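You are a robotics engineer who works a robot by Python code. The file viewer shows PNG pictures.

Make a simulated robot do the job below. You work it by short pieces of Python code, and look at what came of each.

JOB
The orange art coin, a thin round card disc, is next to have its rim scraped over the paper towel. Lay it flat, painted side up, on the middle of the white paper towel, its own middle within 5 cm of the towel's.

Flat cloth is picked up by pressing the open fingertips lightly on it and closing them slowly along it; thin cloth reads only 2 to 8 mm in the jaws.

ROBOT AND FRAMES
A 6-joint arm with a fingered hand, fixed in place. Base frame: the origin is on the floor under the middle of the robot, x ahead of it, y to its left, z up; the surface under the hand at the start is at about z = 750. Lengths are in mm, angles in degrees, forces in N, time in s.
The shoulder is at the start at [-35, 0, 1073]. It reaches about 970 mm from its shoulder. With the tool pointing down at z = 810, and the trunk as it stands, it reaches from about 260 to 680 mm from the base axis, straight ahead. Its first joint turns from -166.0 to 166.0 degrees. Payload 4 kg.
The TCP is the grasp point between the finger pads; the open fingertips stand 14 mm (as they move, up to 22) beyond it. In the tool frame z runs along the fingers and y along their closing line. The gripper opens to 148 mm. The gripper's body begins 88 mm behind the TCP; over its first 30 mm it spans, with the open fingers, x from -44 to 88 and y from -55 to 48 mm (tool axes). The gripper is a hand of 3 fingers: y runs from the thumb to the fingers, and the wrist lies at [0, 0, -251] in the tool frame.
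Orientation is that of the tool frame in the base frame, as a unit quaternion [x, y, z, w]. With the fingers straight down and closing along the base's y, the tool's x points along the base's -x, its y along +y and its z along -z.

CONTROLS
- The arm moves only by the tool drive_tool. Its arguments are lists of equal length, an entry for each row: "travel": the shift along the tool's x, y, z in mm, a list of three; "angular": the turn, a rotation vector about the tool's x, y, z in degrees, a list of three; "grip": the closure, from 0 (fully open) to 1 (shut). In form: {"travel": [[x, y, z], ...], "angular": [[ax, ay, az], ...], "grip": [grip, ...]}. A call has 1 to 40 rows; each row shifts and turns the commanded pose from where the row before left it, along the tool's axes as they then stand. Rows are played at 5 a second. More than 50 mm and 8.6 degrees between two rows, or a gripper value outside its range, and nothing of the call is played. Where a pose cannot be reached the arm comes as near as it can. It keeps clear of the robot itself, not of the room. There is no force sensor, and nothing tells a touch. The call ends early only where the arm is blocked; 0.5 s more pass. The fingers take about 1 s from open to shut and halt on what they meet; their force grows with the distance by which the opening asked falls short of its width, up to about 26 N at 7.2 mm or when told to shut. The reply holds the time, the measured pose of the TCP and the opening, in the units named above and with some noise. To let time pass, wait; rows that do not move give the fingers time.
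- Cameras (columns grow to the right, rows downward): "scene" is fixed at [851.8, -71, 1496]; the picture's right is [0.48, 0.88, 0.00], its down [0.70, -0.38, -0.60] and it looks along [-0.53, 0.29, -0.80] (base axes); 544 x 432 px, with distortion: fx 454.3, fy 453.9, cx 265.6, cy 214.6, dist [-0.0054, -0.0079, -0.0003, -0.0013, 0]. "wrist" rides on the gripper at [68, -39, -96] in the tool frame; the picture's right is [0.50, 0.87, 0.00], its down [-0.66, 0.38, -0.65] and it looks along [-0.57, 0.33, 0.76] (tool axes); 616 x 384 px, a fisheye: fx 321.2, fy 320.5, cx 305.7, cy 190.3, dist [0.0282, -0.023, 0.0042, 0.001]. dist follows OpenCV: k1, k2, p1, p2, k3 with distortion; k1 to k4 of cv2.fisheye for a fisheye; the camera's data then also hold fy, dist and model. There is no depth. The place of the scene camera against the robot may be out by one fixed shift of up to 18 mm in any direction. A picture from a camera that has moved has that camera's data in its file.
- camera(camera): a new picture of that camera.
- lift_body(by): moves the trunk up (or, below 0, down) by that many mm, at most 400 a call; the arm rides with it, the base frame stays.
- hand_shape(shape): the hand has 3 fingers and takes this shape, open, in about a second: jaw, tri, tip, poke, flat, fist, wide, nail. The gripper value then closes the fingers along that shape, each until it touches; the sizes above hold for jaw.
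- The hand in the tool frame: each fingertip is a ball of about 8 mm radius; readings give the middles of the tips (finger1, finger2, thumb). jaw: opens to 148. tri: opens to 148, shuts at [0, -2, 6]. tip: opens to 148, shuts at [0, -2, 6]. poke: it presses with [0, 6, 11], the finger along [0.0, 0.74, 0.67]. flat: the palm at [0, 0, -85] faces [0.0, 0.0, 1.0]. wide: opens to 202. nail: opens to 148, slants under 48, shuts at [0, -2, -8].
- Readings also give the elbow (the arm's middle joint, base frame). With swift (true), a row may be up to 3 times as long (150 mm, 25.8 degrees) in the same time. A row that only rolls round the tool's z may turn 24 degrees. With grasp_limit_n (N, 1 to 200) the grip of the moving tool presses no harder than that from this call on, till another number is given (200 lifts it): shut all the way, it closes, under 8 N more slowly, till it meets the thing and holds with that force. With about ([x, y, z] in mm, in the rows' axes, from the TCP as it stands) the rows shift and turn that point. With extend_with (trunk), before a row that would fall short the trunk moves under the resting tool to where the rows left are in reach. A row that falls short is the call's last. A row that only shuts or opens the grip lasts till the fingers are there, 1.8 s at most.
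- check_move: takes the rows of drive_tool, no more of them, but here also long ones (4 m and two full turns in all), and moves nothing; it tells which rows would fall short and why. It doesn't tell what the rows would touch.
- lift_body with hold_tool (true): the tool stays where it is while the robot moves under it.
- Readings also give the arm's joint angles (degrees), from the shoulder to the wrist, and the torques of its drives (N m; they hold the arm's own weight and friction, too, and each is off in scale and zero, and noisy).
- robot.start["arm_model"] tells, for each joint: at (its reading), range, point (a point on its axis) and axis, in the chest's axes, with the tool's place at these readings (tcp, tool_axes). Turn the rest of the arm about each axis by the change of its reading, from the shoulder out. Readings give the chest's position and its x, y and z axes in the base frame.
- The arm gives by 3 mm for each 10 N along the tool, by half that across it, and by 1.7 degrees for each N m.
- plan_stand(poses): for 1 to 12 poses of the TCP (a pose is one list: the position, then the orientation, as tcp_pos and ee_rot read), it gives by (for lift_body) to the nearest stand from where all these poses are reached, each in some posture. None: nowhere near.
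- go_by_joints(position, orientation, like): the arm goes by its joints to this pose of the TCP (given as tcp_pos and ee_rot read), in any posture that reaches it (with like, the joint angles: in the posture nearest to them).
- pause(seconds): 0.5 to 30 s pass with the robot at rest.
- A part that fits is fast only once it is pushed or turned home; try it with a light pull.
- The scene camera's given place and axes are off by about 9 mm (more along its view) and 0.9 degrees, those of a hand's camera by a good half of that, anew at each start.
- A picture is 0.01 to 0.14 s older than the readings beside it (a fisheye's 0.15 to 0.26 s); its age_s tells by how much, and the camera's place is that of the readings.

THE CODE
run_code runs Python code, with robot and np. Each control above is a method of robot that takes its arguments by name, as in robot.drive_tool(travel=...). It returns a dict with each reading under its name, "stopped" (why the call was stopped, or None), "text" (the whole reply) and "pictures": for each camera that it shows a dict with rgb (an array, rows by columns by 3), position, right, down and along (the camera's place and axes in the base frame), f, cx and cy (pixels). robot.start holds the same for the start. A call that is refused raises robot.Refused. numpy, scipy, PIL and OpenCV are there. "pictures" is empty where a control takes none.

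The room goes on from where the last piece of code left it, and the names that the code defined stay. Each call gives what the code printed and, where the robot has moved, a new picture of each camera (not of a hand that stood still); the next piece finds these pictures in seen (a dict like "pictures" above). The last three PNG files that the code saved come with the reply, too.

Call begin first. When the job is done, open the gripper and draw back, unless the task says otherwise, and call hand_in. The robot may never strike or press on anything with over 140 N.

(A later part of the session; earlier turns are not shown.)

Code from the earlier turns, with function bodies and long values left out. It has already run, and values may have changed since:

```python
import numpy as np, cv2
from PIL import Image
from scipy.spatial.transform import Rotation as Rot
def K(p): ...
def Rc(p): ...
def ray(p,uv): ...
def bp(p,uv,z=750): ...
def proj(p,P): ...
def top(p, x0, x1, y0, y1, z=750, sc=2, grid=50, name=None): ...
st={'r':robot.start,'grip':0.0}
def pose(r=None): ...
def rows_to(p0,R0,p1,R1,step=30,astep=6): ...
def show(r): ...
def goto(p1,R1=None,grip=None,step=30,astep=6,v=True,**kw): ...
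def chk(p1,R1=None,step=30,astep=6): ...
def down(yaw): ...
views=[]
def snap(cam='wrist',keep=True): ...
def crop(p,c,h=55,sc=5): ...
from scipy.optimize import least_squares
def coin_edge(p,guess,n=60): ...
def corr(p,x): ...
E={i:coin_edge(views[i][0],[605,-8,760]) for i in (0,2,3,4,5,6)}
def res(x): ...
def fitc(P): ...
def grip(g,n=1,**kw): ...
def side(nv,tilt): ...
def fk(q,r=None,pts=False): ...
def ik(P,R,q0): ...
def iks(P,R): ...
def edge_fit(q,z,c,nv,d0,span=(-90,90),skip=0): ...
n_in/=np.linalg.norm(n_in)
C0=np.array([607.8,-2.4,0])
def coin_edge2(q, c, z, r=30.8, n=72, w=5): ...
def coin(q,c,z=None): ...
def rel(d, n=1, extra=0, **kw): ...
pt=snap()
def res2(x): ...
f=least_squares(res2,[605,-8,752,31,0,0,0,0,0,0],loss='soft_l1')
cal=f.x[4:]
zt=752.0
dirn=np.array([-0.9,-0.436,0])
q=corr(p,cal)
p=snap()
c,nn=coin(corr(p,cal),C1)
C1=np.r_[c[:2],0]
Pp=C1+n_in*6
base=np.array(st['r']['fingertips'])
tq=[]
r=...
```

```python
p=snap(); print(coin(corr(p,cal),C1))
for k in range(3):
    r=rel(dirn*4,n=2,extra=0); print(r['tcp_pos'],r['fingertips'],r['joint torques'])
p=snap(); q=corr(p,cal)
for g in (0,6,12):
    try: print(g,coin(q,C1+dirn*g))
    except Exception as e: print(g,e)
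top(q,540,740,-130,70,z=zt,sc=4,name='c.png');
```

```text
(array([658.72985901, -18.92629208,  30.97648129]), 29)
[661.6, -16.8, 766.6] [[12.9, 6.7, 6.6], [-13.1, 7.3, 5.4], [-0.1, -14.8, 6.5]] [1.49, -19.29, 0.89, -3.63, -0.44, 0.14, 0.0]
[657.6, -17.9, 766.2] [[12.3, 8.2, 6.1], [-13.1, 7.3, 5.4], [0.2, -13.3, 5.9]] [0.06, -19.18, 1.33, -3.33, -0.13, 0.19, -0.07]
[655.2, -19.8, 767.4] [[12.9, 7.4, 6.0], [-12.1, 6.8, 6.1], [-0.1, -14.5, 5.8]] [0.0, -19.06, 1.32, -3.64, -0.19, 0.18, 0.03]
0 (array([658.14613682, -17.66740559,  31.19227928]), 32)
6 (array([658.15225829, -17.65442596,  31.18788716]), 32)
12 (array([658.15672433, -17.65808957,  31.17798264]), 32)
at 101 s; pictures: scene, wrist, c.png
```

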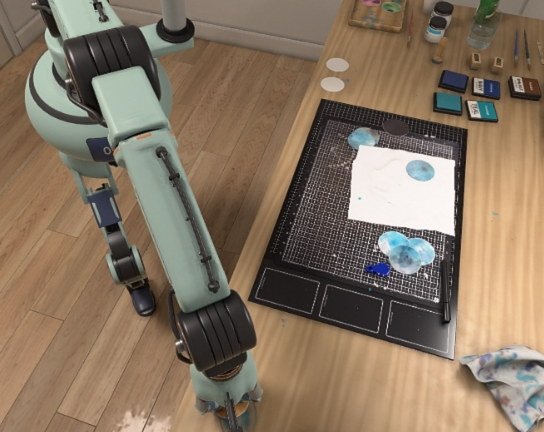

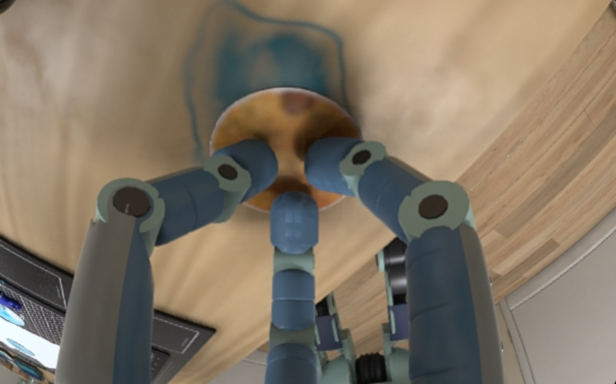

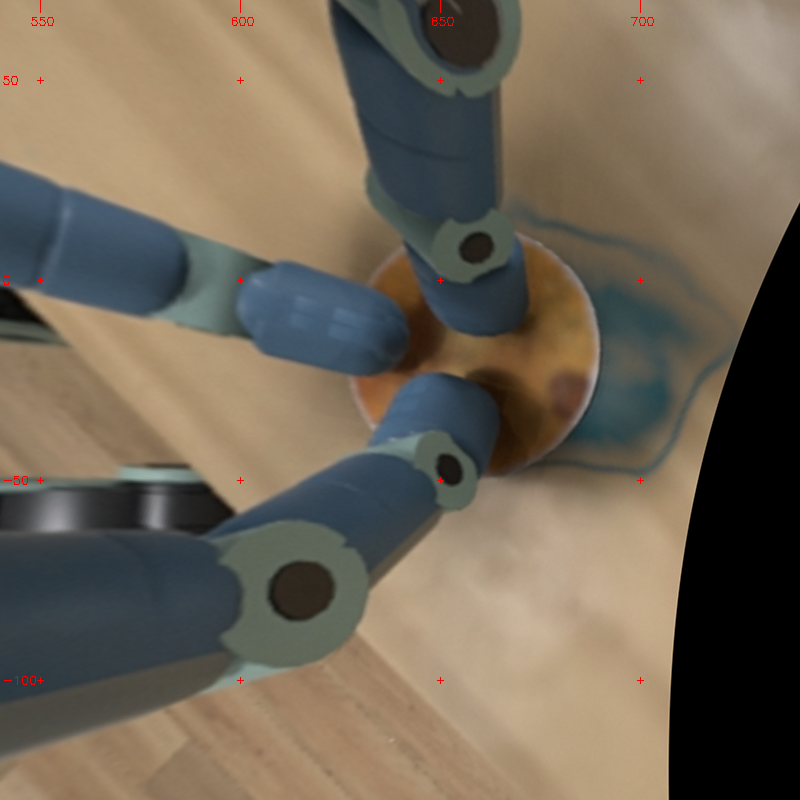

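```python
r=rel([0,0,10],n=4,extra=0); r=rel([0,0,50],n=3,extra=1); show(r)
def toolcam(q,r):
    P,R=pose(r); o=dict(q); o['position']=R.inv().apply(q['position']-P)
    for k in ('right','down','along'): o[k]=R.inv().apply(q[k])
    return o
def thumbview(p,r,x=0,sc=4):
    q=toolcam(corr(p,cal),r); ys=np.arange(-125,25,1/sc); zs=np.arange(-70,35,1/sc); Y,Z=np.meshgrid(ys,zs)
    uv=proj(q,np.c_[np.full(Y.size,x),Y.ravel(),Z.ravel()]).astype(np.float32)
    im=cv2.remap(p['rgb'],uv[:,0].reshape(Y.shape),uv[:,1].reshape(Y.shape),cv2.INTER_CUBIC)
    t=r['fingertips'][2]; cv2.circle(im,(int((t[1]+125)*sc),int((t[2]+70)*sc)),8*sc,(255,0,0),1)
    for y in range(-120,21,20):
        for z in range(-60,31,20): cv2.drawMarker(im,(int((y+125)*sc),int((z+70)*sc)),(255,255,0),0,6,1)
    return im
ims=[]
p=snap(keep=False); ims.append(thumbview(p,st['r']))
grip(0.5,2); p=snap(keep=False); ims.append(thumbview(p,st['r']))
grip(0.0,2); p=snap(keep=False); ims.append(thumbview(p,st['r'])); print(coin(corr(p,cal),C1))
st['r']=robot.hand_shape(shape='wide'); p=snap(keep=False); ims.append(thumbview(p,st['r'])); show(st['r'])
Image.fromarray(np.vstack([np.hstack(ims[:2]),np.hstack(ims[2:])])).save('c.png')
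```

```text
t 103.6 stop None tcp [652.6, -17.4, 820.2] q [0.925, -0.379, 0.0, 0.002] open 12.8 
  tips [[12.9, 7.3, 6.4], [-13.1, 6.7, 5.8], [-0.2, -13.6, 5.7]] 
  j [1.5, 57.1, 0.0, 48.6, 0.2, 64.7, 133.0] tq [-0.29, -25.19, 1.36, -8.42, 0.08, -0.13, -0.04]
(array([659.09418674, -19.54371568,  31.10058273]), 71)
t 109.1 stop None tcp [652.4, -17.5, 820.0] q [0.925, -0.379, 0.0, 0.002] open 199.8 
  tips [[93.7, 53.4, -11.5], [-93.9, 54.0, -11.6], [0.1, -109.4, -13.7]] 
  j [1.5, 57.2, 0.0, 48.5, 0.2, 64.7, 133.0] tq [-0.98, -24.91, 1.82, -8.16, 0.1, -0.19, -0.09]
at 109 s; pictures: scene, wrist, c.png
```

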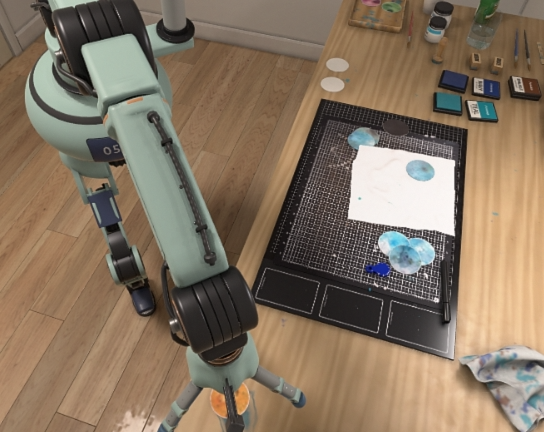

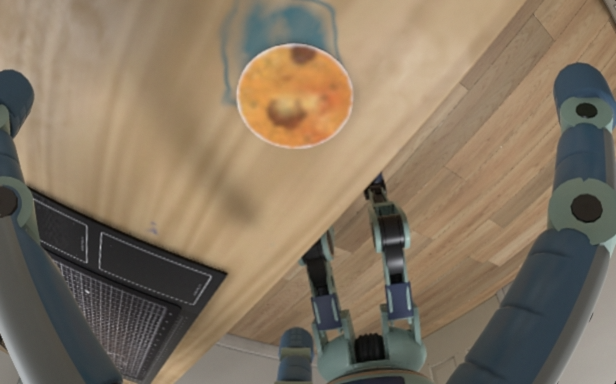

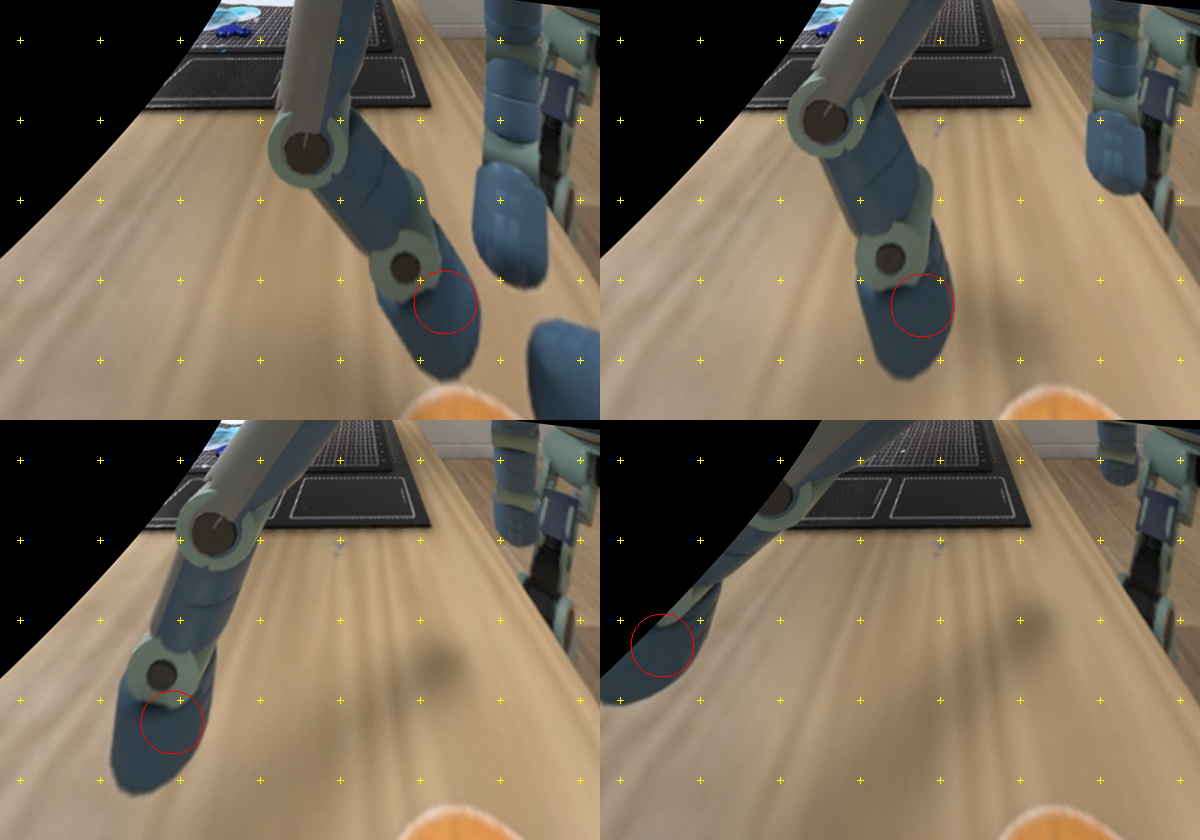

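```python
st['r']=robot.hand_shape(shape='jaw'); st['grip']=0; grip(0,3)
n_in=Rot.from_euler('z',-0.45,degrees=True).apply(np.array([0.703,0.711,0])/np.hypot(0.703,0.711))
for sg in (-0.45,0.45):
    nn_=Rot.from_euler('z',sg,degrees=True).apply(np.array([0.703,0.711,0])/np.hypot(0.703,0.711))
    print(sg,[np.round(edge_fit(corr(views[i][0],cal),zt-1.5,C0,nn_,377+(C0@(nn_-np.array([0.703,0.711,0])))*0.95)[:2],2) for i in (2,4,5,7,9)])
def tips(r=None):
    r=r or st['r']; P,R=pose(r); return P+R.apply(np.array(r['fingertips']))
C1=np.array([659.2,-18.6,0])
Rd=side(n_in,65); th=np.array(st['r']['fingertips'][2])
tgt=C1+n_in*3; tgt[2]=752+8+70
Pd=tgt-Rd.apply(th); print(Pd, chk(Pd,Rd)); print(chk(Pd-[0,0,72],Rd))
```

```text
-0.45 [array([375.38,  -3.07]), array([379.52,  -0.12]), array([380.26,  -0.11]), array([381.24,  -0.21]), array([381.34,  -0.2 ])]
0.45 [array([373.27,  -0.94]), array([372.7 ,  -1.02]), array([373.5 ,  -1.12]), array([374.34,  -1.01]), array([374.54,  -1.12])]
[606.45716346 -70.54721513 800.92214899] every row is in reach
fingertips at the last pose, as now bent (base frame): [[632.0, -148.0, 779.0], [532.0, -47.0, 779.0], [661.0, -19.0, 832.0]]
every row is in reach
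fingertips at the last pose, as now bent (base frame): [[633.0, -148.0, 707.0], [532.0, -47.0, 707.0], [662.0, -19.0, 760.0]]
at 111 s; pictures: scene, wrist
```

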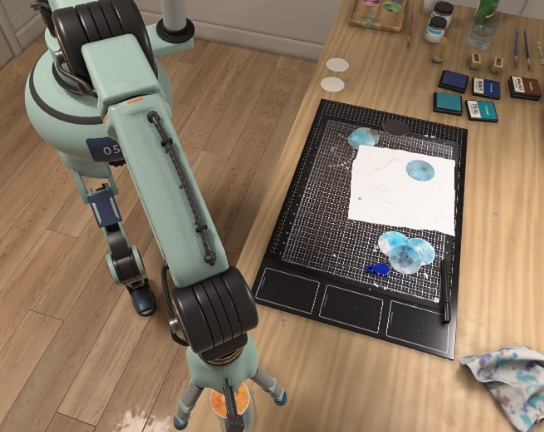

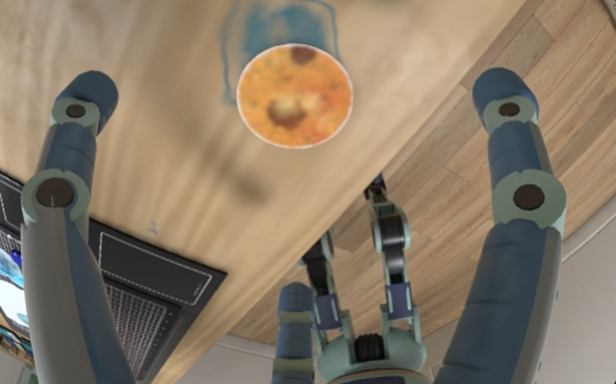

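```python
D0=380.5
r=goto(Pd,Rd,step=12,astep=4)
p=snap(); print(tips().round(1), (tips()@n_in-D0).round(1))
tgt=C1+n_in*3; tgt[2]=752+8+14
r=goto(tgt-Rd.apply(th),Rd,step=8)
p=snap(); print(tips().round(1), (tips()@n_in-D0).round(1))
q=corr(p,cal); print(coin(q,C1))
```

```text
t 112.5 stop None tcp [608.8, -72.8, 802.8] q [0.902, -0.374, 0.081, -0.201] open 147.7 
  tips [[71.1, 41.3, 6.0], [-70.7, 40.9, 6.3], [0.4, -82.1, 6.2]] 
  j [14.6, 45.1, 0.0, 83.5, 42.7, 36.5, 87.3] tq [0.56, -23.51, 1.06, -6.63, 0.47, -0.2, -0.09]
[[ 633.9 -148.   779.6]
 [ 534.2  -47.2  780.2]
 [ 663.5  -19.2  832. ]] [-35.7 -35.2  76.2]
t 114.9 stop None tcp [604.6, -70.3, 743.4] q [0.902, -0.374, 0.086, -0.2] open 147.7 
  tips [[71.1, 41.3, 6.0], [-70.7, 40.9, 6.3], [0.4, -82.1, 6.2]] 
  j [14.2, 51.0, 0.0, 82.8, 48.4, 32.2, 80.7] tq [-0.69, -23.62, 0.34, -6.16, 0.45, -0.22, -0.06]
[[ 630.1 -145.3  720.9]
 [ 530.4  -44.4  720. ]
 [ 659.2  -16.1  772.8]] [-36.5 -36.   75.3]
(array([657.58437449, -18.81793532,  31.01711845]), 57)
at 115 s; pictures: scene, wrist
```

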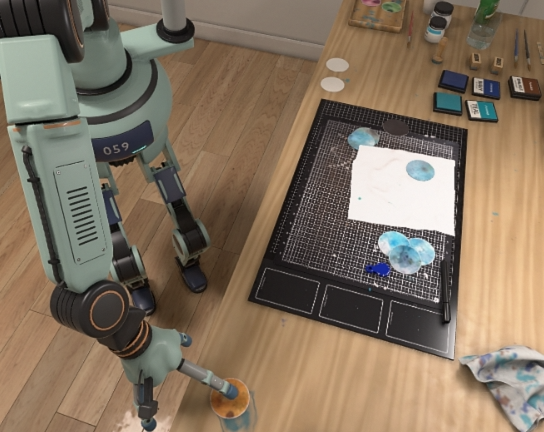

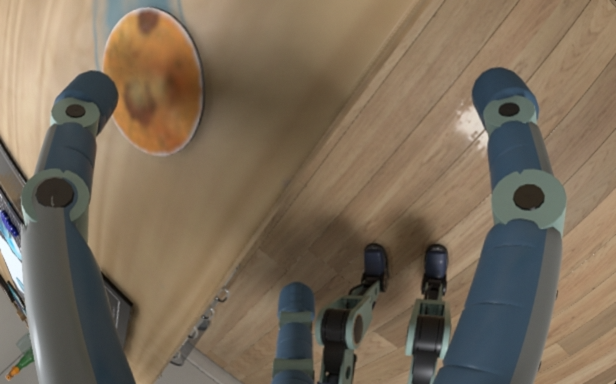

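```python
r=rel([0,0,-5],n=2,extra=1); tq=[]
for k in range(14):
    r=rel([0,0,-1],extra=1); tq.append(r['joint torques'])
    print(k,r['tcp_pos'],tips()[2].round(1),r['fingertips'][2],r['joint torques'])
    if (k>3 and tq[-1][1]-np.median(np.array(tq)[:4,1])>2.4) or r['stopped']: break
p=snap(); print(coin(corr(p,cal),C1))
```

```text
0 [604.0, -70.1, 738.1] [658.8 -16.1 767.4] [0.4, -82.1, 6.2] [0.55, -23.41, 0.67, -6.54, 0.36, -0.16, -0.08]
1 [605.5, -71.1, 737.3] [660.2 -17.  766.6] [0.4, -82.1, 6.2] [0.03, -23.4, 1.13, -6.61, 0.37, -0.08, -0.05]
2 [605.5, -70.3, 736.6] [660.2 -16.2 765.9] [0.4, -82.1, 6.2] [-0.31, -22.93, 1.36, -5.8, 0.41, -0.17, -0.08]
3 [605.2, -71.2, 734.4] [659.9 -17.1 763.7] [0.4, -82.1, 6.2] [-0.02, -23.64, 1.31, -6.53, 0.34, -0.16, -0.02]
4 [606.2, -70.5, 733.3] [660.9 -16.4 762.6] [0.4, -82.1, 6.2] [0.1, -23.77, 1.01, -5.97, 0.45, -0.16, -0.05]
5 [606.0, -71.2, 732.3] [660.7 -17.1 761.6] [0.4, -82.1, 6.2] [0.09, -23.22, 0.95, -6.75, 0.39, -0.13, -0.05]
6 [604.8, -70.1, 730.9] [659.6 -16.1 760.2] [0.4, -82.1, 6.2] [0.17, -23.74, 0.71, -6.86, 0.32, -0.2, -0.06]
7 [605.3, -69.3, 731.0] [660.  -15.2 760.3] [0.4, -82.1, 6.2] [-0.23, -23.41, 1.23, -6.53, 0.44, -0.17, -0.11]
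8 [606.7, -70.4, 728.3] [661.4 -16.3 757.6] [0.4, -82.1, 6.2] [0.64, -23.6, 1.42, -6.23, 0.46, -0.12, -0.1]
9 [605.2, -70.7, 729.2] [659.9 -16.6 758.6] [0.4, -82.1, 6.2] [-0.44, -23.46, 1.09, -6.93, 0.29, -0.11, 0.04]
10 [604.9, -70.4, 727.8] [659.6 -16.3 757.2] [0.4, -82.1, 6.2] [-0.27, -22.93, 0.51, -5.37, 0.37, -0.19, -0.06]
11 [605.3, -71.0, 728.0] [660.6 -16.5 759.4] [0.5, -83.6, 4.7] [-0.07, -22.24, 1.23, -5.59, 0.3, -0.19, -0.06]
12 [605.2, -71.0, 728.2] [659.8 -16.6 758.6] [0.1, -82.7, 5.6] [0.15, -21.38, 0.85, -5.57, 0.27, -0.2, -0.15]
13 [605.4, -71.1, 727.5] [659.8 -16.7 758.2] [0.1, -82.7, 5.6] [0.55, -20.66, 0.93, -5.16, 0.13, -0.3, 0.0]
(array([657.47943764, -20.77670746,  30.6452457 ]), 52)
at 125 s; pictures: scene, wrist
```

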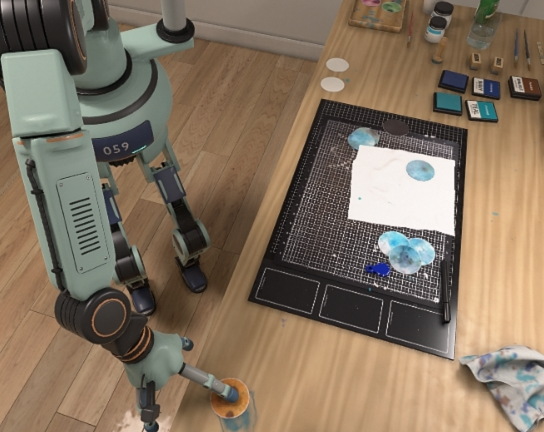

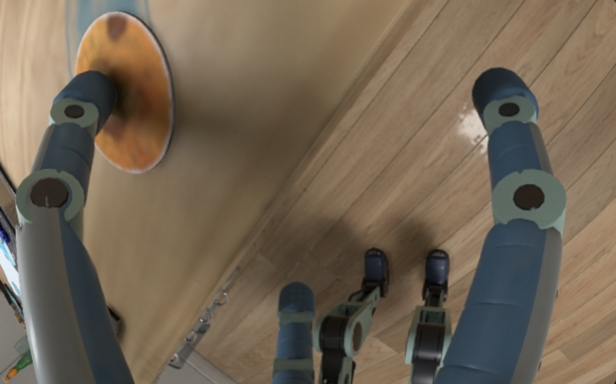

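```python
def coin_auto(q,c):
    best=None
    for dx in (-8,0,8):
        for dy in (-8,0,8):
            try:
                cc,n=coin(q,[c[0]+dx,c[1]+dy])
                if abs(cc[2]-31)<1.5 and (best is None or n>best[1]): best=(cc,n)
            except Exception as e: pass
    return best
for k in range(3):
    r=rel(dirn*5,n=2,extra=0); print(r['tcp_pos'],tips()[2].round(1),r['fingertips'][2],r['joint torques'])
p=snap(); q=corr(p,cal); print(coin_auto(q,C1+dirn*8),tips()[2].round(1))
top(q,540,740,-130,70,z=zt,sc=4,name='c.png');
```

```text
[601.2, -71.6, 726.9] [656.4 -17.  759.1] [0.4, -83.9, 4.6] [0.54, -20.58, 1.18, -4.76, -0.13, -0.21, 0.02]
[597.1, -75.2, 727.3] [652.1 -21.3 757.7] [0.7, -82.6, 6.1] [1.02, -19.92, 1.14, -3.77, -0.13, -0.18, -0.07]
[592.7, -76.6, 727.2] [647.7 -22.7 757.6] [0.7, -82.6, 6.1] [1.23, -19.68, 1.59, -3.8, -0.21, -0.26, -0.16]
(array([647.18684347, -24.06119543,  31.30988611]), 56) [647.6 -22.7 757.6]
at 128 s; pictures: scene, wrist, c.png
```

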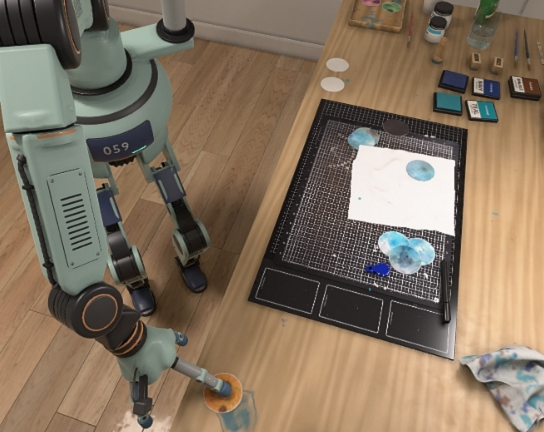

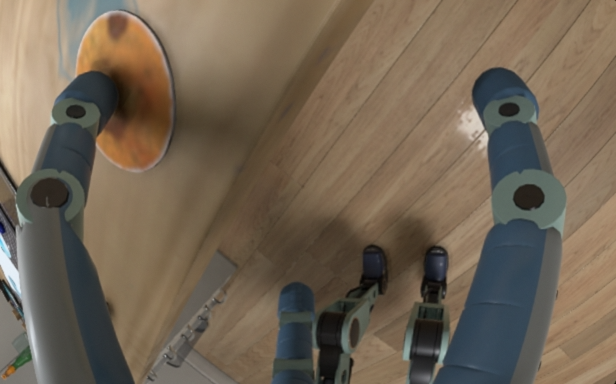

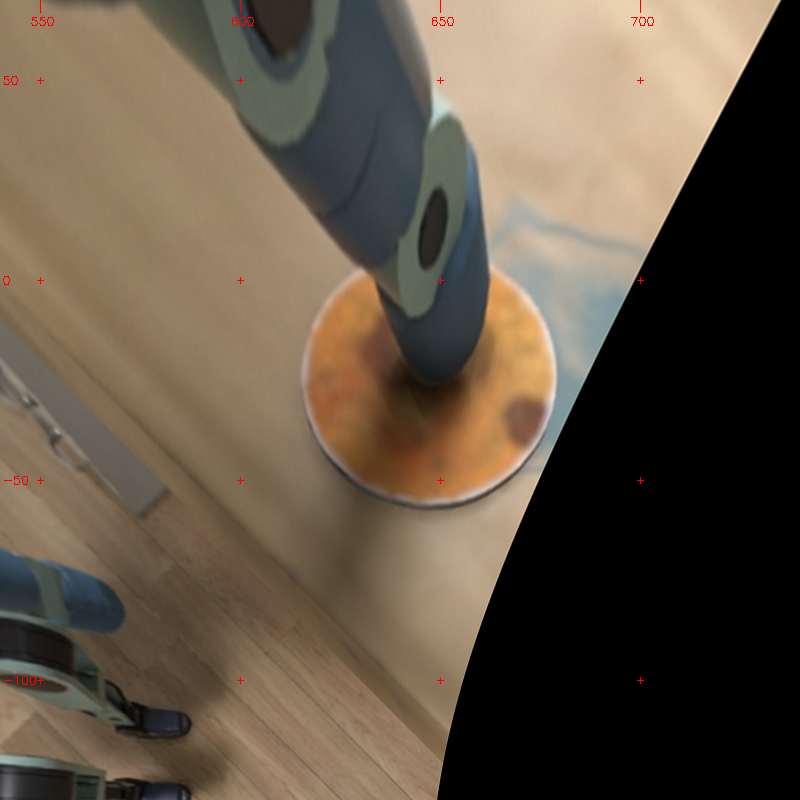

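```python
for k in range(4):
    r=rel(dirn*9.5,n=4,extra=0); print(r['tcp_pos'],tips()[2].round(1),r['fingertips'][2],r['joint torques'])
p=snap(); q=corr(p,cal); c=coin_auto(q,tips()[2]); print(c,c[0][:2]@n_in[:2]-D0,tips()[2].round(1),tips()[2]@n_in-D0)
top(q,520,720,-140,60,z=zt,sc=4,name='c.png');
Image.fromarray(cv2.resize(p['rgb'][:260,:400],None,fx=3,fy=3,interpolation=cv2.INTER_CUBIC)).save('d.png')
```

```text
[583.7, -82.1, 728.2] [636.7 -28.4 757.8] [-0.5, -80.8, 6.0] [0.9, -20.35, 1.18, -3.95, -0.14, -0.19, -0.06]
[575.5, -84.8, 728.4] [629.6 -31.2 758.2] [0.3, -81.5, 6.1] [1.54, -20.37, 1.21, -4.2, -0.17, -0.26, 0.02]
[566.7, -88.4, 727.4] [620.8 -34.9 757.3] [0.3, -81.5, 6.1] [1.13, -19.05, 1.48, -2.87, -0.21, -0.21, -0.1]
[558.1, -93.1, 726.9] [612.2 -39.5 756.5] [0.3, -81.5, 6.1] [0.67, -19.43, 0.91, -3.87, -0.28, -0.26, -0.04]
(array([612.17315473, -40.56648694,  31.18888422]), 55) 24.699707501459955 [612.2 -39.5 756.5] 25.496040330885194
at 133 s; pictures: scene, wrist, c.png, d.png
```

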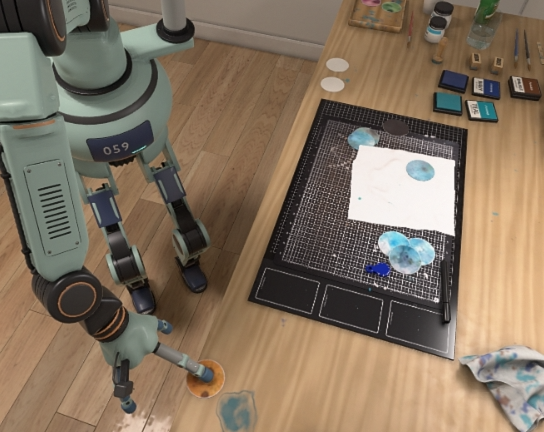

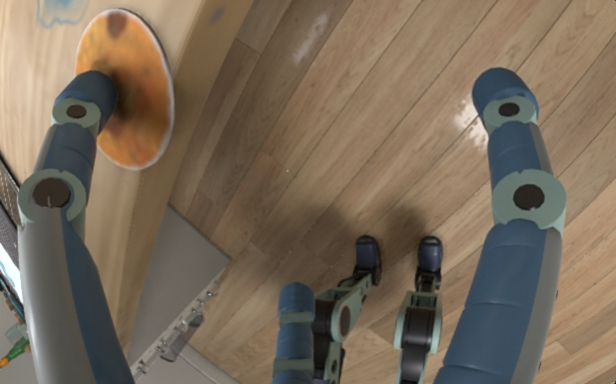

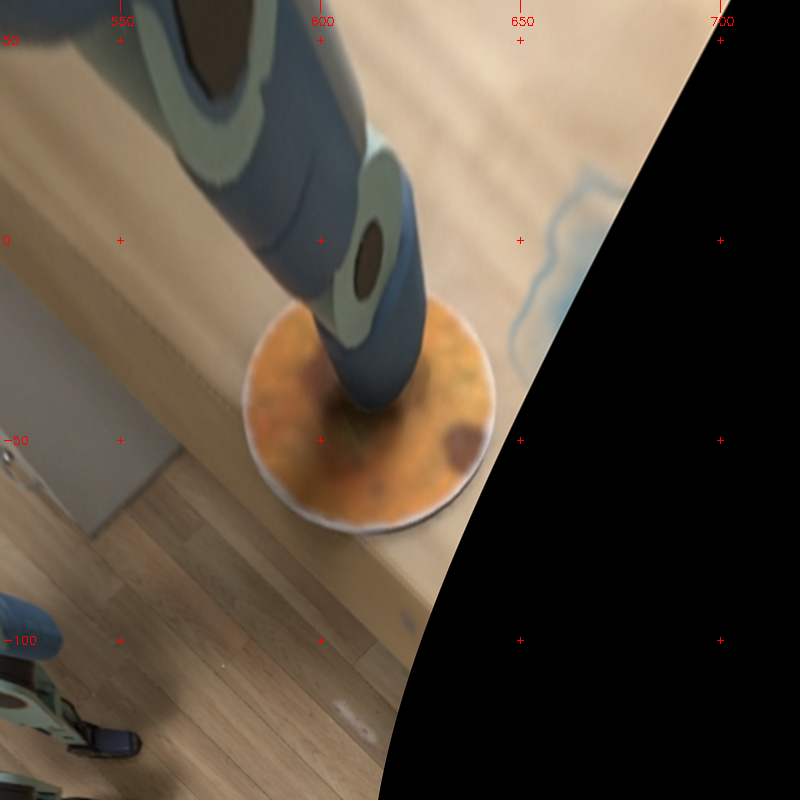

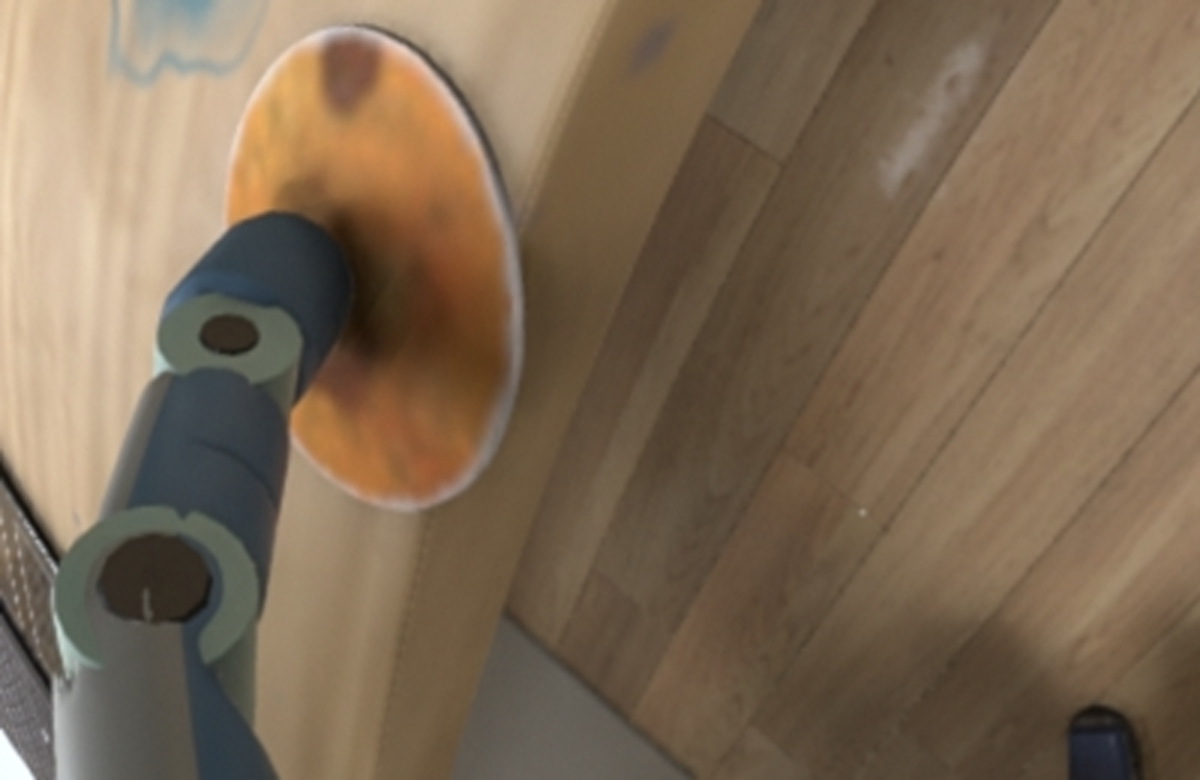

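```python
r=rel(-n_in*10,n=5,extra=0)
p=snap(); q=corr(p,cal); c=coin_auto(q,tips()[2]); d=c[0][:2]@n_in[:2]-D0; print(c,d,tips()[2].round(1),tips()[2]@n_in-D0)
r=rel(-n_in*min(max(d-9.5,0),6.5),n=4,extra=0)
p=snap(); q=corr(p,cal); c=coin_auto(q,tips()[2]); d=c[0][:2]@n_in[:2]-D0; print(c,d,tips()[2].round(1),tips()[2]@n_in-D0)
top(q,520,720,-140,60,z=zt,sc=4,name='c.png');
```

```text
(array([605.07542097, -47.0539716 ,  31.43325663]), 54) 15.092582859100617 [606.  -46.  758.5] 16.494015581980648
(array([601.16271395, -50.58022125,  31.05773121]), 52) 9.831858655277472 [602.2 -49.4 756.9] 11.407089082815673
at 136 s; pictures: scene, wrist, c.png
```

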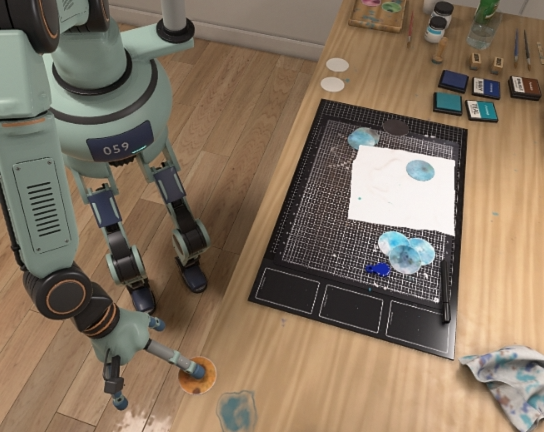

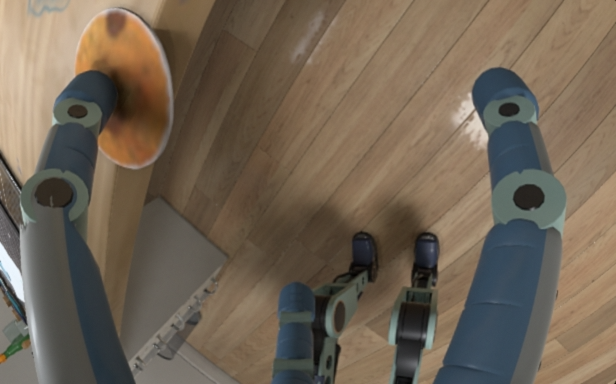

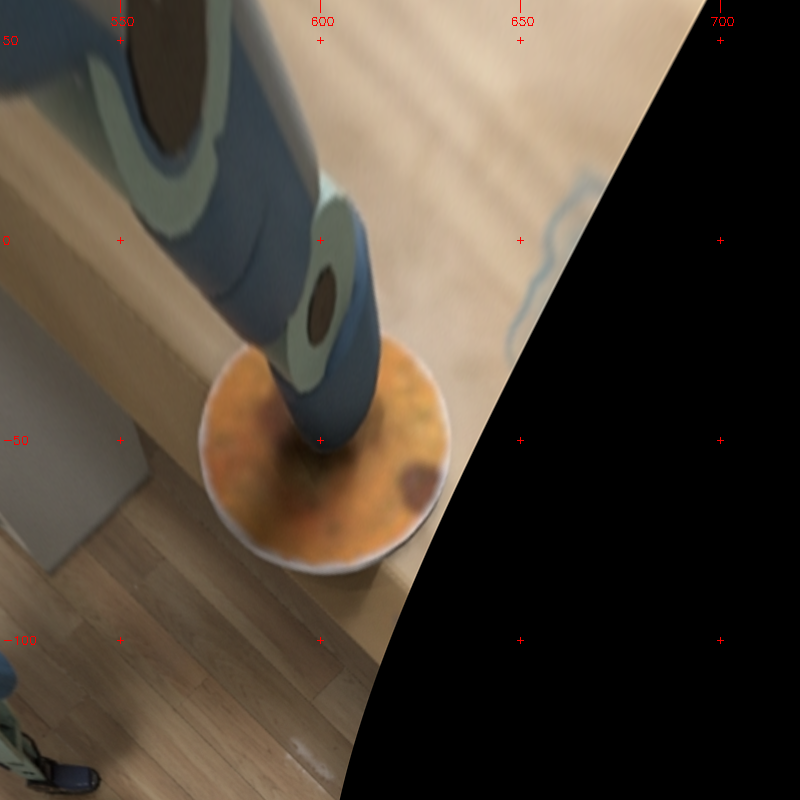

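```python
r=rel([0,0,8],n=8); r=rel([0,0,60],n=5,extra=1)
p=snap(); q=corr(p,cal); c=coin_auto(q,[601,-50.6]); d=c[0][:2]@n_in[:2]-D0; print(c,d); show(st['r'])
a=top(q,520,720,-140,60,z=zt,sc=3)
sp=snap('scene'); b=top(sp,520,720,-140,60,z=zt,sc=3)
Image.fromarray(np.hstack([a,b])).save('c.png')
C2=np.r_[c[0][:2],0]
Pg=C2-n_in*(d+17); Pg[2]=750.5
Ppre=Pg-n_in*60
print(Pg,Ppre)
print(chk(Ppre+[0,0,50],side(n_in,0),astep=5))
```

```text
(array([600.03806605, -53.91712067,  30.97693794]), 56) 6.680511620335608
t 139.7 stop None tcp [547.2, -104.4, 794.3] q [0.902, -0.374, 0.085, -0.2] open 147.5 
  tips [[71.1, 41.3, 6.0], [-70.7, 40.9, 6.3], [0.3, -81.5, 6.1]] 
  j [19.4, 40.6, 0.0, 96.0, 51.7, 33.2, 72.3] tq [0.09, -20.81, 0.49, -6.41, 0.35, -0.1, -0.02]
[583.25667929 -70.62495382 750.5       ] [ 540.73719229 -112.95807591  750.5       ]
every row is in reach
fingertips at the last pose, as now bent (base frame): [[594.0, -158.0, 760.0], [494.0, -58.0, 760.0], [544.0, -108.0, 883.0]]
at 140 s; pictures: scene, wrist, c.png
```

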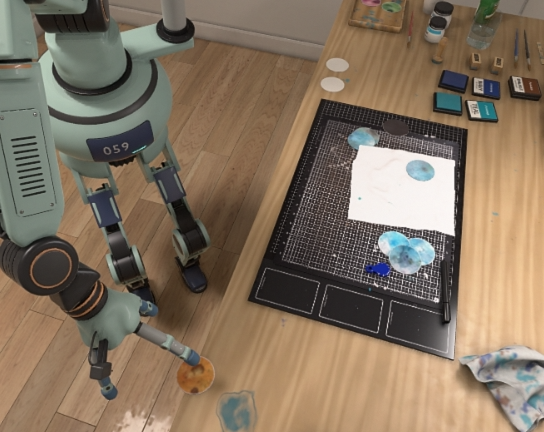

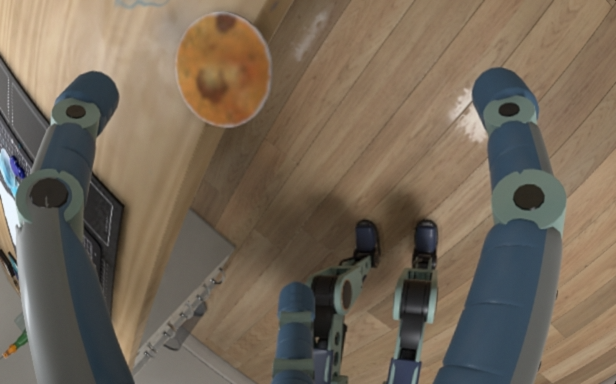

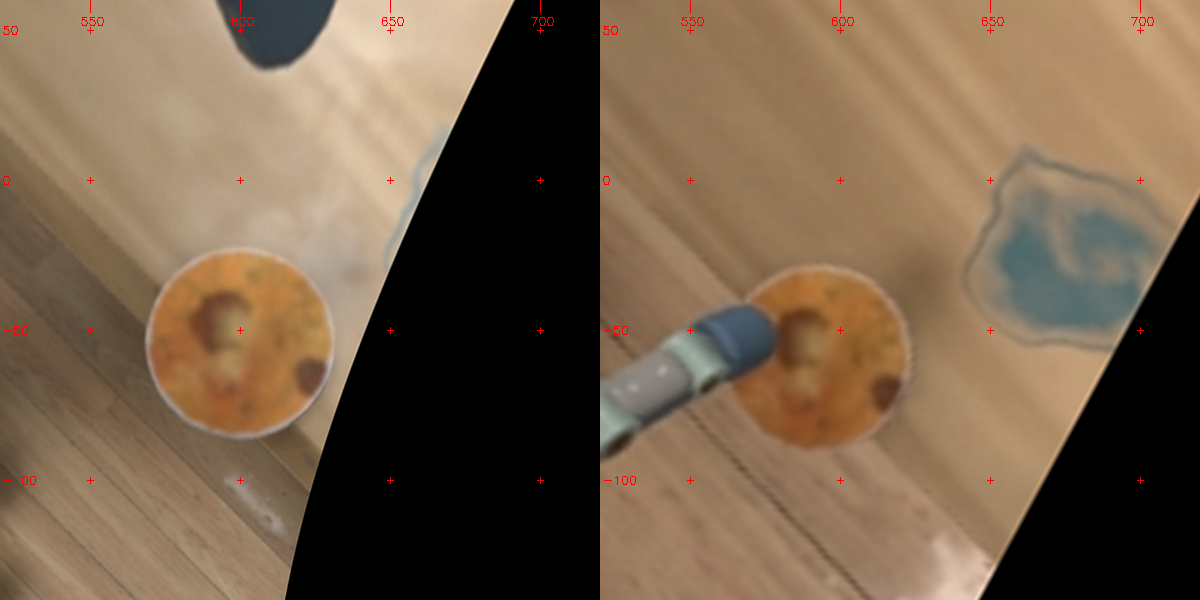

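```python
Rg=side(n_in,0)
r=goto(Ppre+[0,0,45],Rg,step=15,astep=4)
r=grip(0.72,2)
r=goto([Ppre[0],Ppre[1],748],Rg,step=10)
p=snap(); show(st['r']); q=corr(p,cal); print(tips().round(1),(tips()@n_in-D0).round(1))
im=cv2.resize(p['rgb'],None,fx=2.5,fy=2.5,interpolation=cv2.INTER_CUBIC)
def circ(c,z,r=31.1,n=48): t=np.linspace(0,2*np.pi,n,endpoint=False); return np.c_[c[0]+r*np.cos(t),c[1]+r*np.sin(t),np.full(n,z)]
for uv in proj(q,circ(C2,zt)): cv2.circle(im,tuple(((uv+.5)*2.5).astype(int)),1,(0,255,0),-1)
Image.fromarray(im).save('d.png')
```

```text
t 144.0 stop None tcp [538.4, -112.5, 795.8] q [0.654, -0.269, 0.272, -0.653] open 147.5 
  tips [[71.1, 41.3, 6.0], [-70.7, 40.9, 6.3], [0.3, -81.5, 6.1]] 
  j [33.5, 68.6, 0.0, 89.8, 102.8, 92.3, 14.1] tq [1.51, -22.33, 0.94, -3.18, 0.46, 0.85, -0.03]
t 148.0 stop None tcp [541.8, -115.3, 746.1] q [0.653, -0.27, 0.271, -0.653] open 41.4 
  tips [[24.1, 14.1, 5.8], [-24.5, 13.8, 6.6], [0.4, -29.2, 6.2]] 
  j [33.0, 76.0, 0.0, 82.4, 103.2, 92.1, 14.1] tq [0.99, -22.51, 1.04, -2.98, 0.46, 0.61, -0.06]
t 148.5 stop None tcp [541.7, -115.3, 746.2] q [0.654, -0.27, 0.272, -0.652] open 41.4 
  tips [[24.1, 14.1, 5.8], [-24.5, 13.8, 6.6], [0.4, -29.2, 6.2]] 
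  j [33.0, 76.0, 0.0, 82.5, 103.3, 92.1, 14.1] tq [1.7, -22.8, 1.04, -3.25, 0.26, 0.77, -0.05]
[[ 562.8 -128.3  732.2]
 [ 529.1  -93.3  732.3]
 [ 546.3 -111.1  775.4]] [-72.2 -71.4 -71.7]
at 148 s; pictures: scene, wrist, d.png
```

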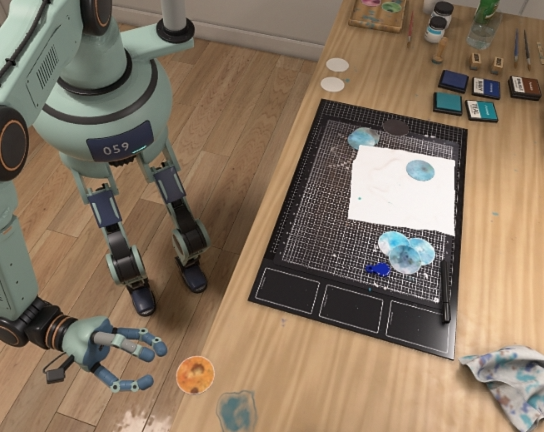

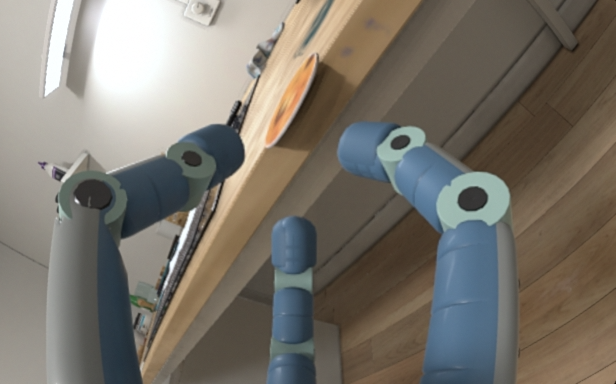

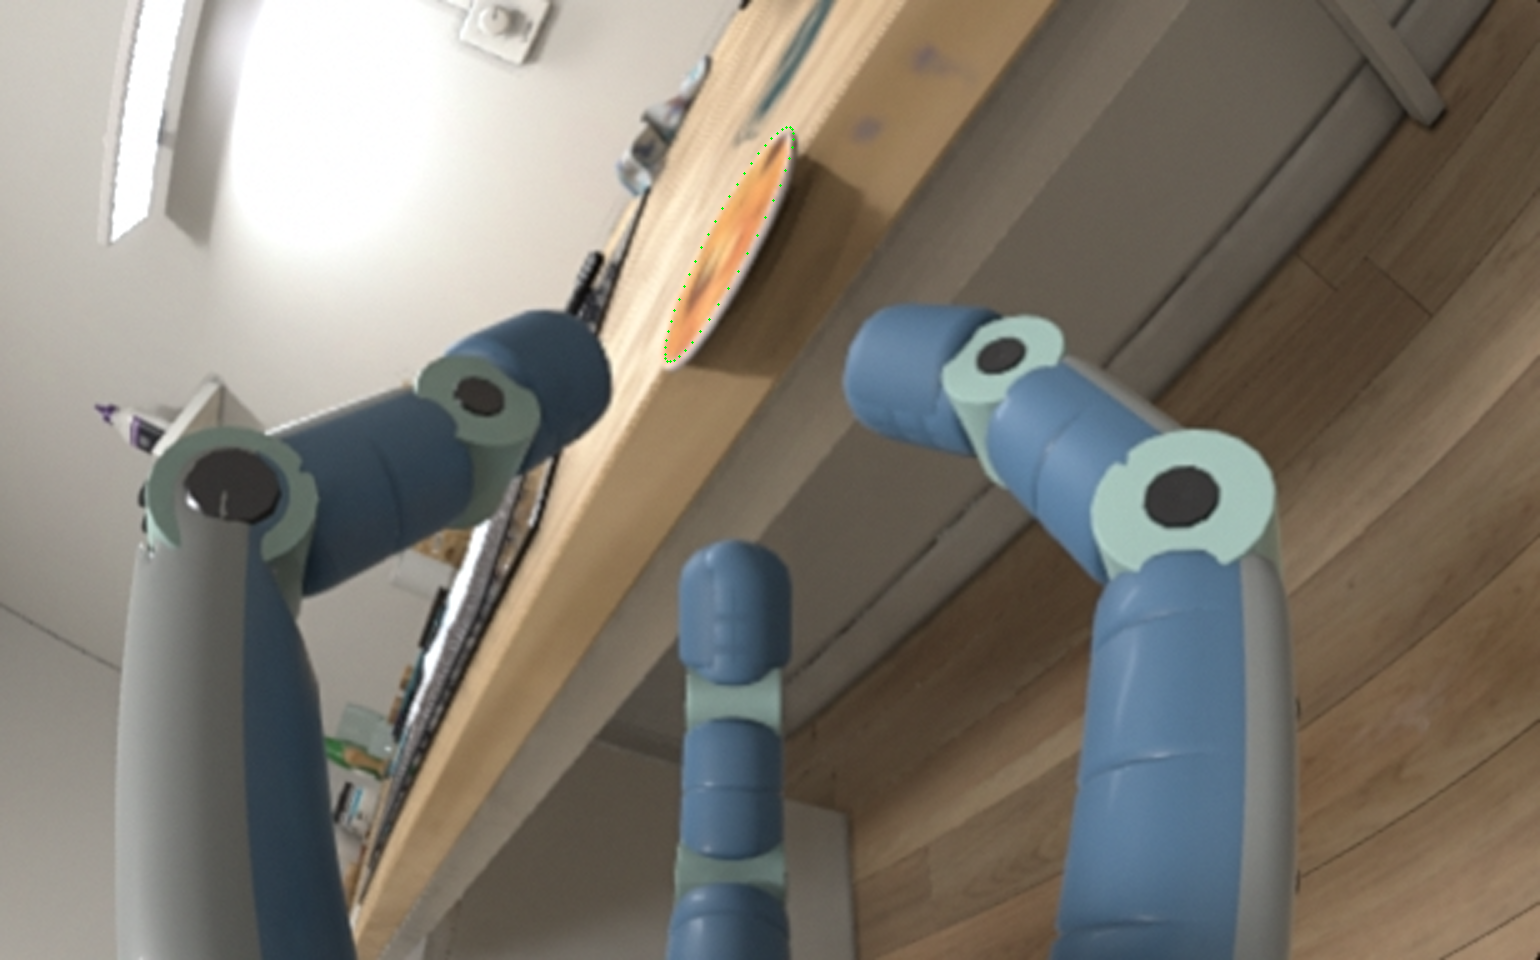

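```python
def ov(p,cs,sc=3,box=(150,450,0,260),name='d.png'):
    q=corr(p,cal); x0,x1,y0,y1=box
    im=cv2.resize(p['rgb'][y0:y1,x0:x1],None,fx=sc,fy=sc,interpolation=cv2.INTER_CUBIC)
    for P,col in cs:
        for uv in proj(q,P): cv2.circle(im,tuple(((uv-[x0,y0]+.5)*sc).astype(int)),1,col,-1)
    if name: Image.fromarray(im).save(name)
    return im
def edgepts(z): 
    tv=np.array([n_in[1],-n_in[0],0]); b=C2-n_in*(C2@n_in-D0); P=b+tv*np.arange(-60,60,4)[:,None]; P[:,2]=z; return P
Pg=C2-n_in*(C2@n_in-D0+18.5); Pg[2]=746.5
r=goto(Pg-n_in*20,Rg,step=8)
p=snap(); print(tips().round(1),(tips()@n_in-D0).round(1))
a=ov(p,[(circ(C2,751),(0,255,0)),(edgepts(749.7),(255,0,0))],name=None)
r=goto(Pg-n_in*2,Rg,step=4)
p=snap(); print(st['r']['tcp_pos'],tips().round(1),(tips()@n_in-D0).round(1))
b=ov(p,[(circ(C2,751),(0,255,0)),(edgepts(749.7),(255,0,0))],name=None)
Image.fromarray(np.hstack([a,b])).save('d.png')
```

```text
t 149.9 stop None tcp [569.7, -82.5, 748.8] q [-0.65, 0.273, -0.268, 0.657] open 41.4 
  tips [[24.1, 14.1, 5.8], [-24.5, 13.8, 6.6], [0.4, -29.2, 6.2]] 
  j [28.7, 75.8, 0.0, 81.2, 107.3, 90.5, 15.6] tq [1.61, -23.13, 0.59, -3.12, 0.41, 0.7, -0.08]
[[590.6 -95.5 734.5]
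 [556.8 -60.6 735.3]
 [574.2 -78.9 778. ]] [-29.3 -28.6 -29.3]
t 151.5 stop None tcp [581.0, -74.3, 747.1] q [0.653, -0.273, 0.274, -0.651] open 41.4 
  tips [[24.1, 14.1, 5.8], [-24.5, 13.8, 6.6], [0.4, -29.2, 6.2]] 
  j [27.3, 75.8, 0.0, 80.6, 109.0, 89.3, 15.4] tq [1.02, -22.86, 1.39, -3.35, 0.42, 0.7, -0.09]
[581.0, -74.2, 747.2] [[602.  -87.4 733.1]
 [568.5 -52.1 733.3]
 [585.7 -70.  776.4]] [-15.5 -14.4 -14.9]
at 152 s; pictures: scene, wrist, d.png
```

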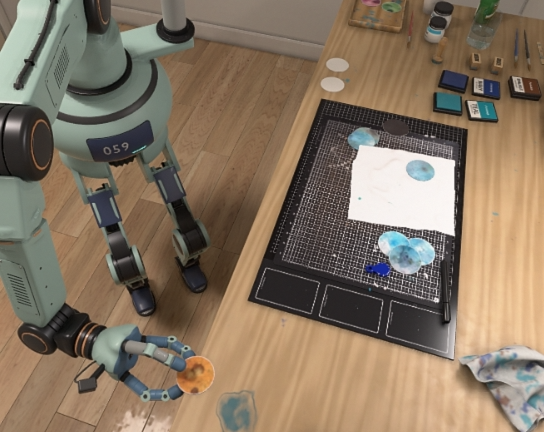

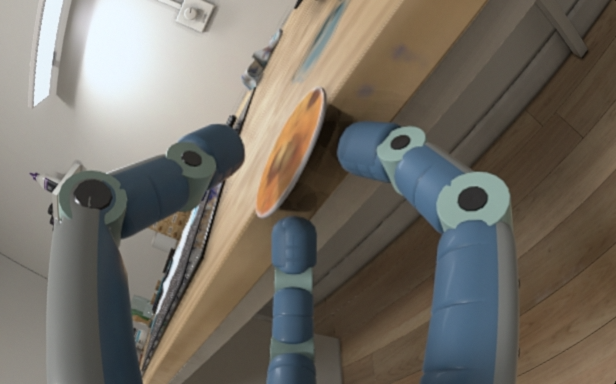

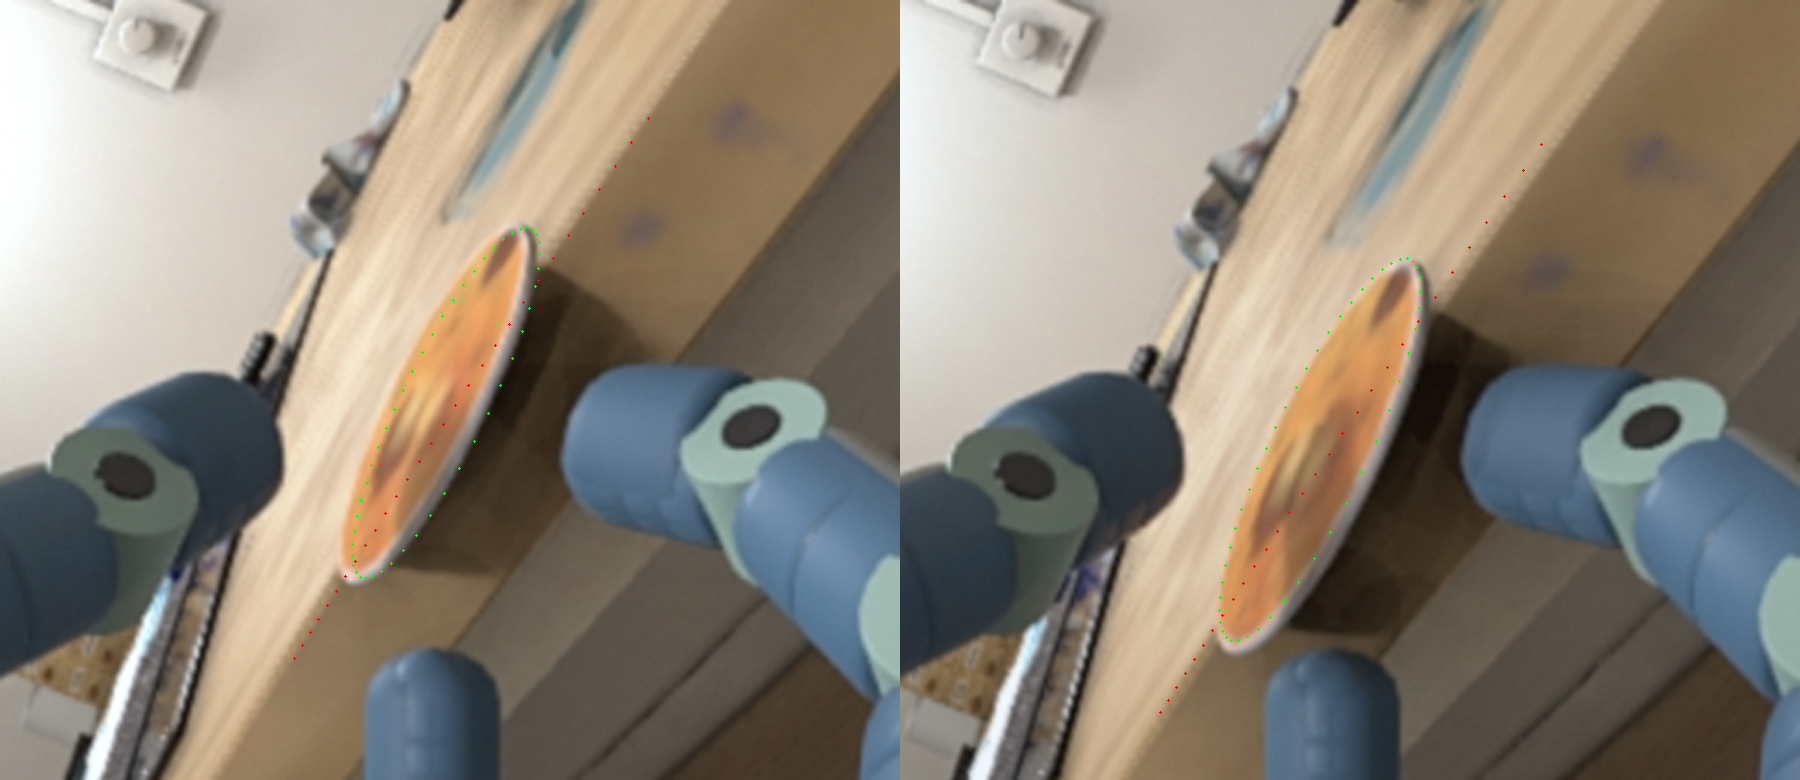

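```python
r=rel(n_in*3+[0,0,0.3],n=2,extra=1)
r=grip(0.79,2,grasp_limit_n=7); p=snap(); print(st['r']['tcp_pos'],st['r']['opening'],tips().round(1),(tips()@n_in-D0).round(1))
a=ov(p,[(circ(C2,751),(0,255,0))],name=None)
r=grip(0.86,2); p=snap(); print(st['r']['tcp_pos'],st['r']['opening'],tips().round(1),(tips()@n_in-D0).round(1))
b=ov(p,[(circ(C2,751),(0,255,0))],name=None)
Image.fromarray(np.hstack([a,b])).save('d.png')
```

```text
[581.2, -70.8, 748.4] 31.0 [[599.2 -81.  736.2]
 [571.5 -51.9 736.1]
 [585.3 -66.7 773. ]] [-13.  -12.2 -12.8]
[581.2, -70.8, 748.4] 21.1 [[596.3 -76.8 739.8]
 [574.3 -54.6 738.5]
 [585.5 -66.7 766.9]] [-12.1 -12.  -12.6]
at 155 s; pictures: scene, wrist, d.png
```

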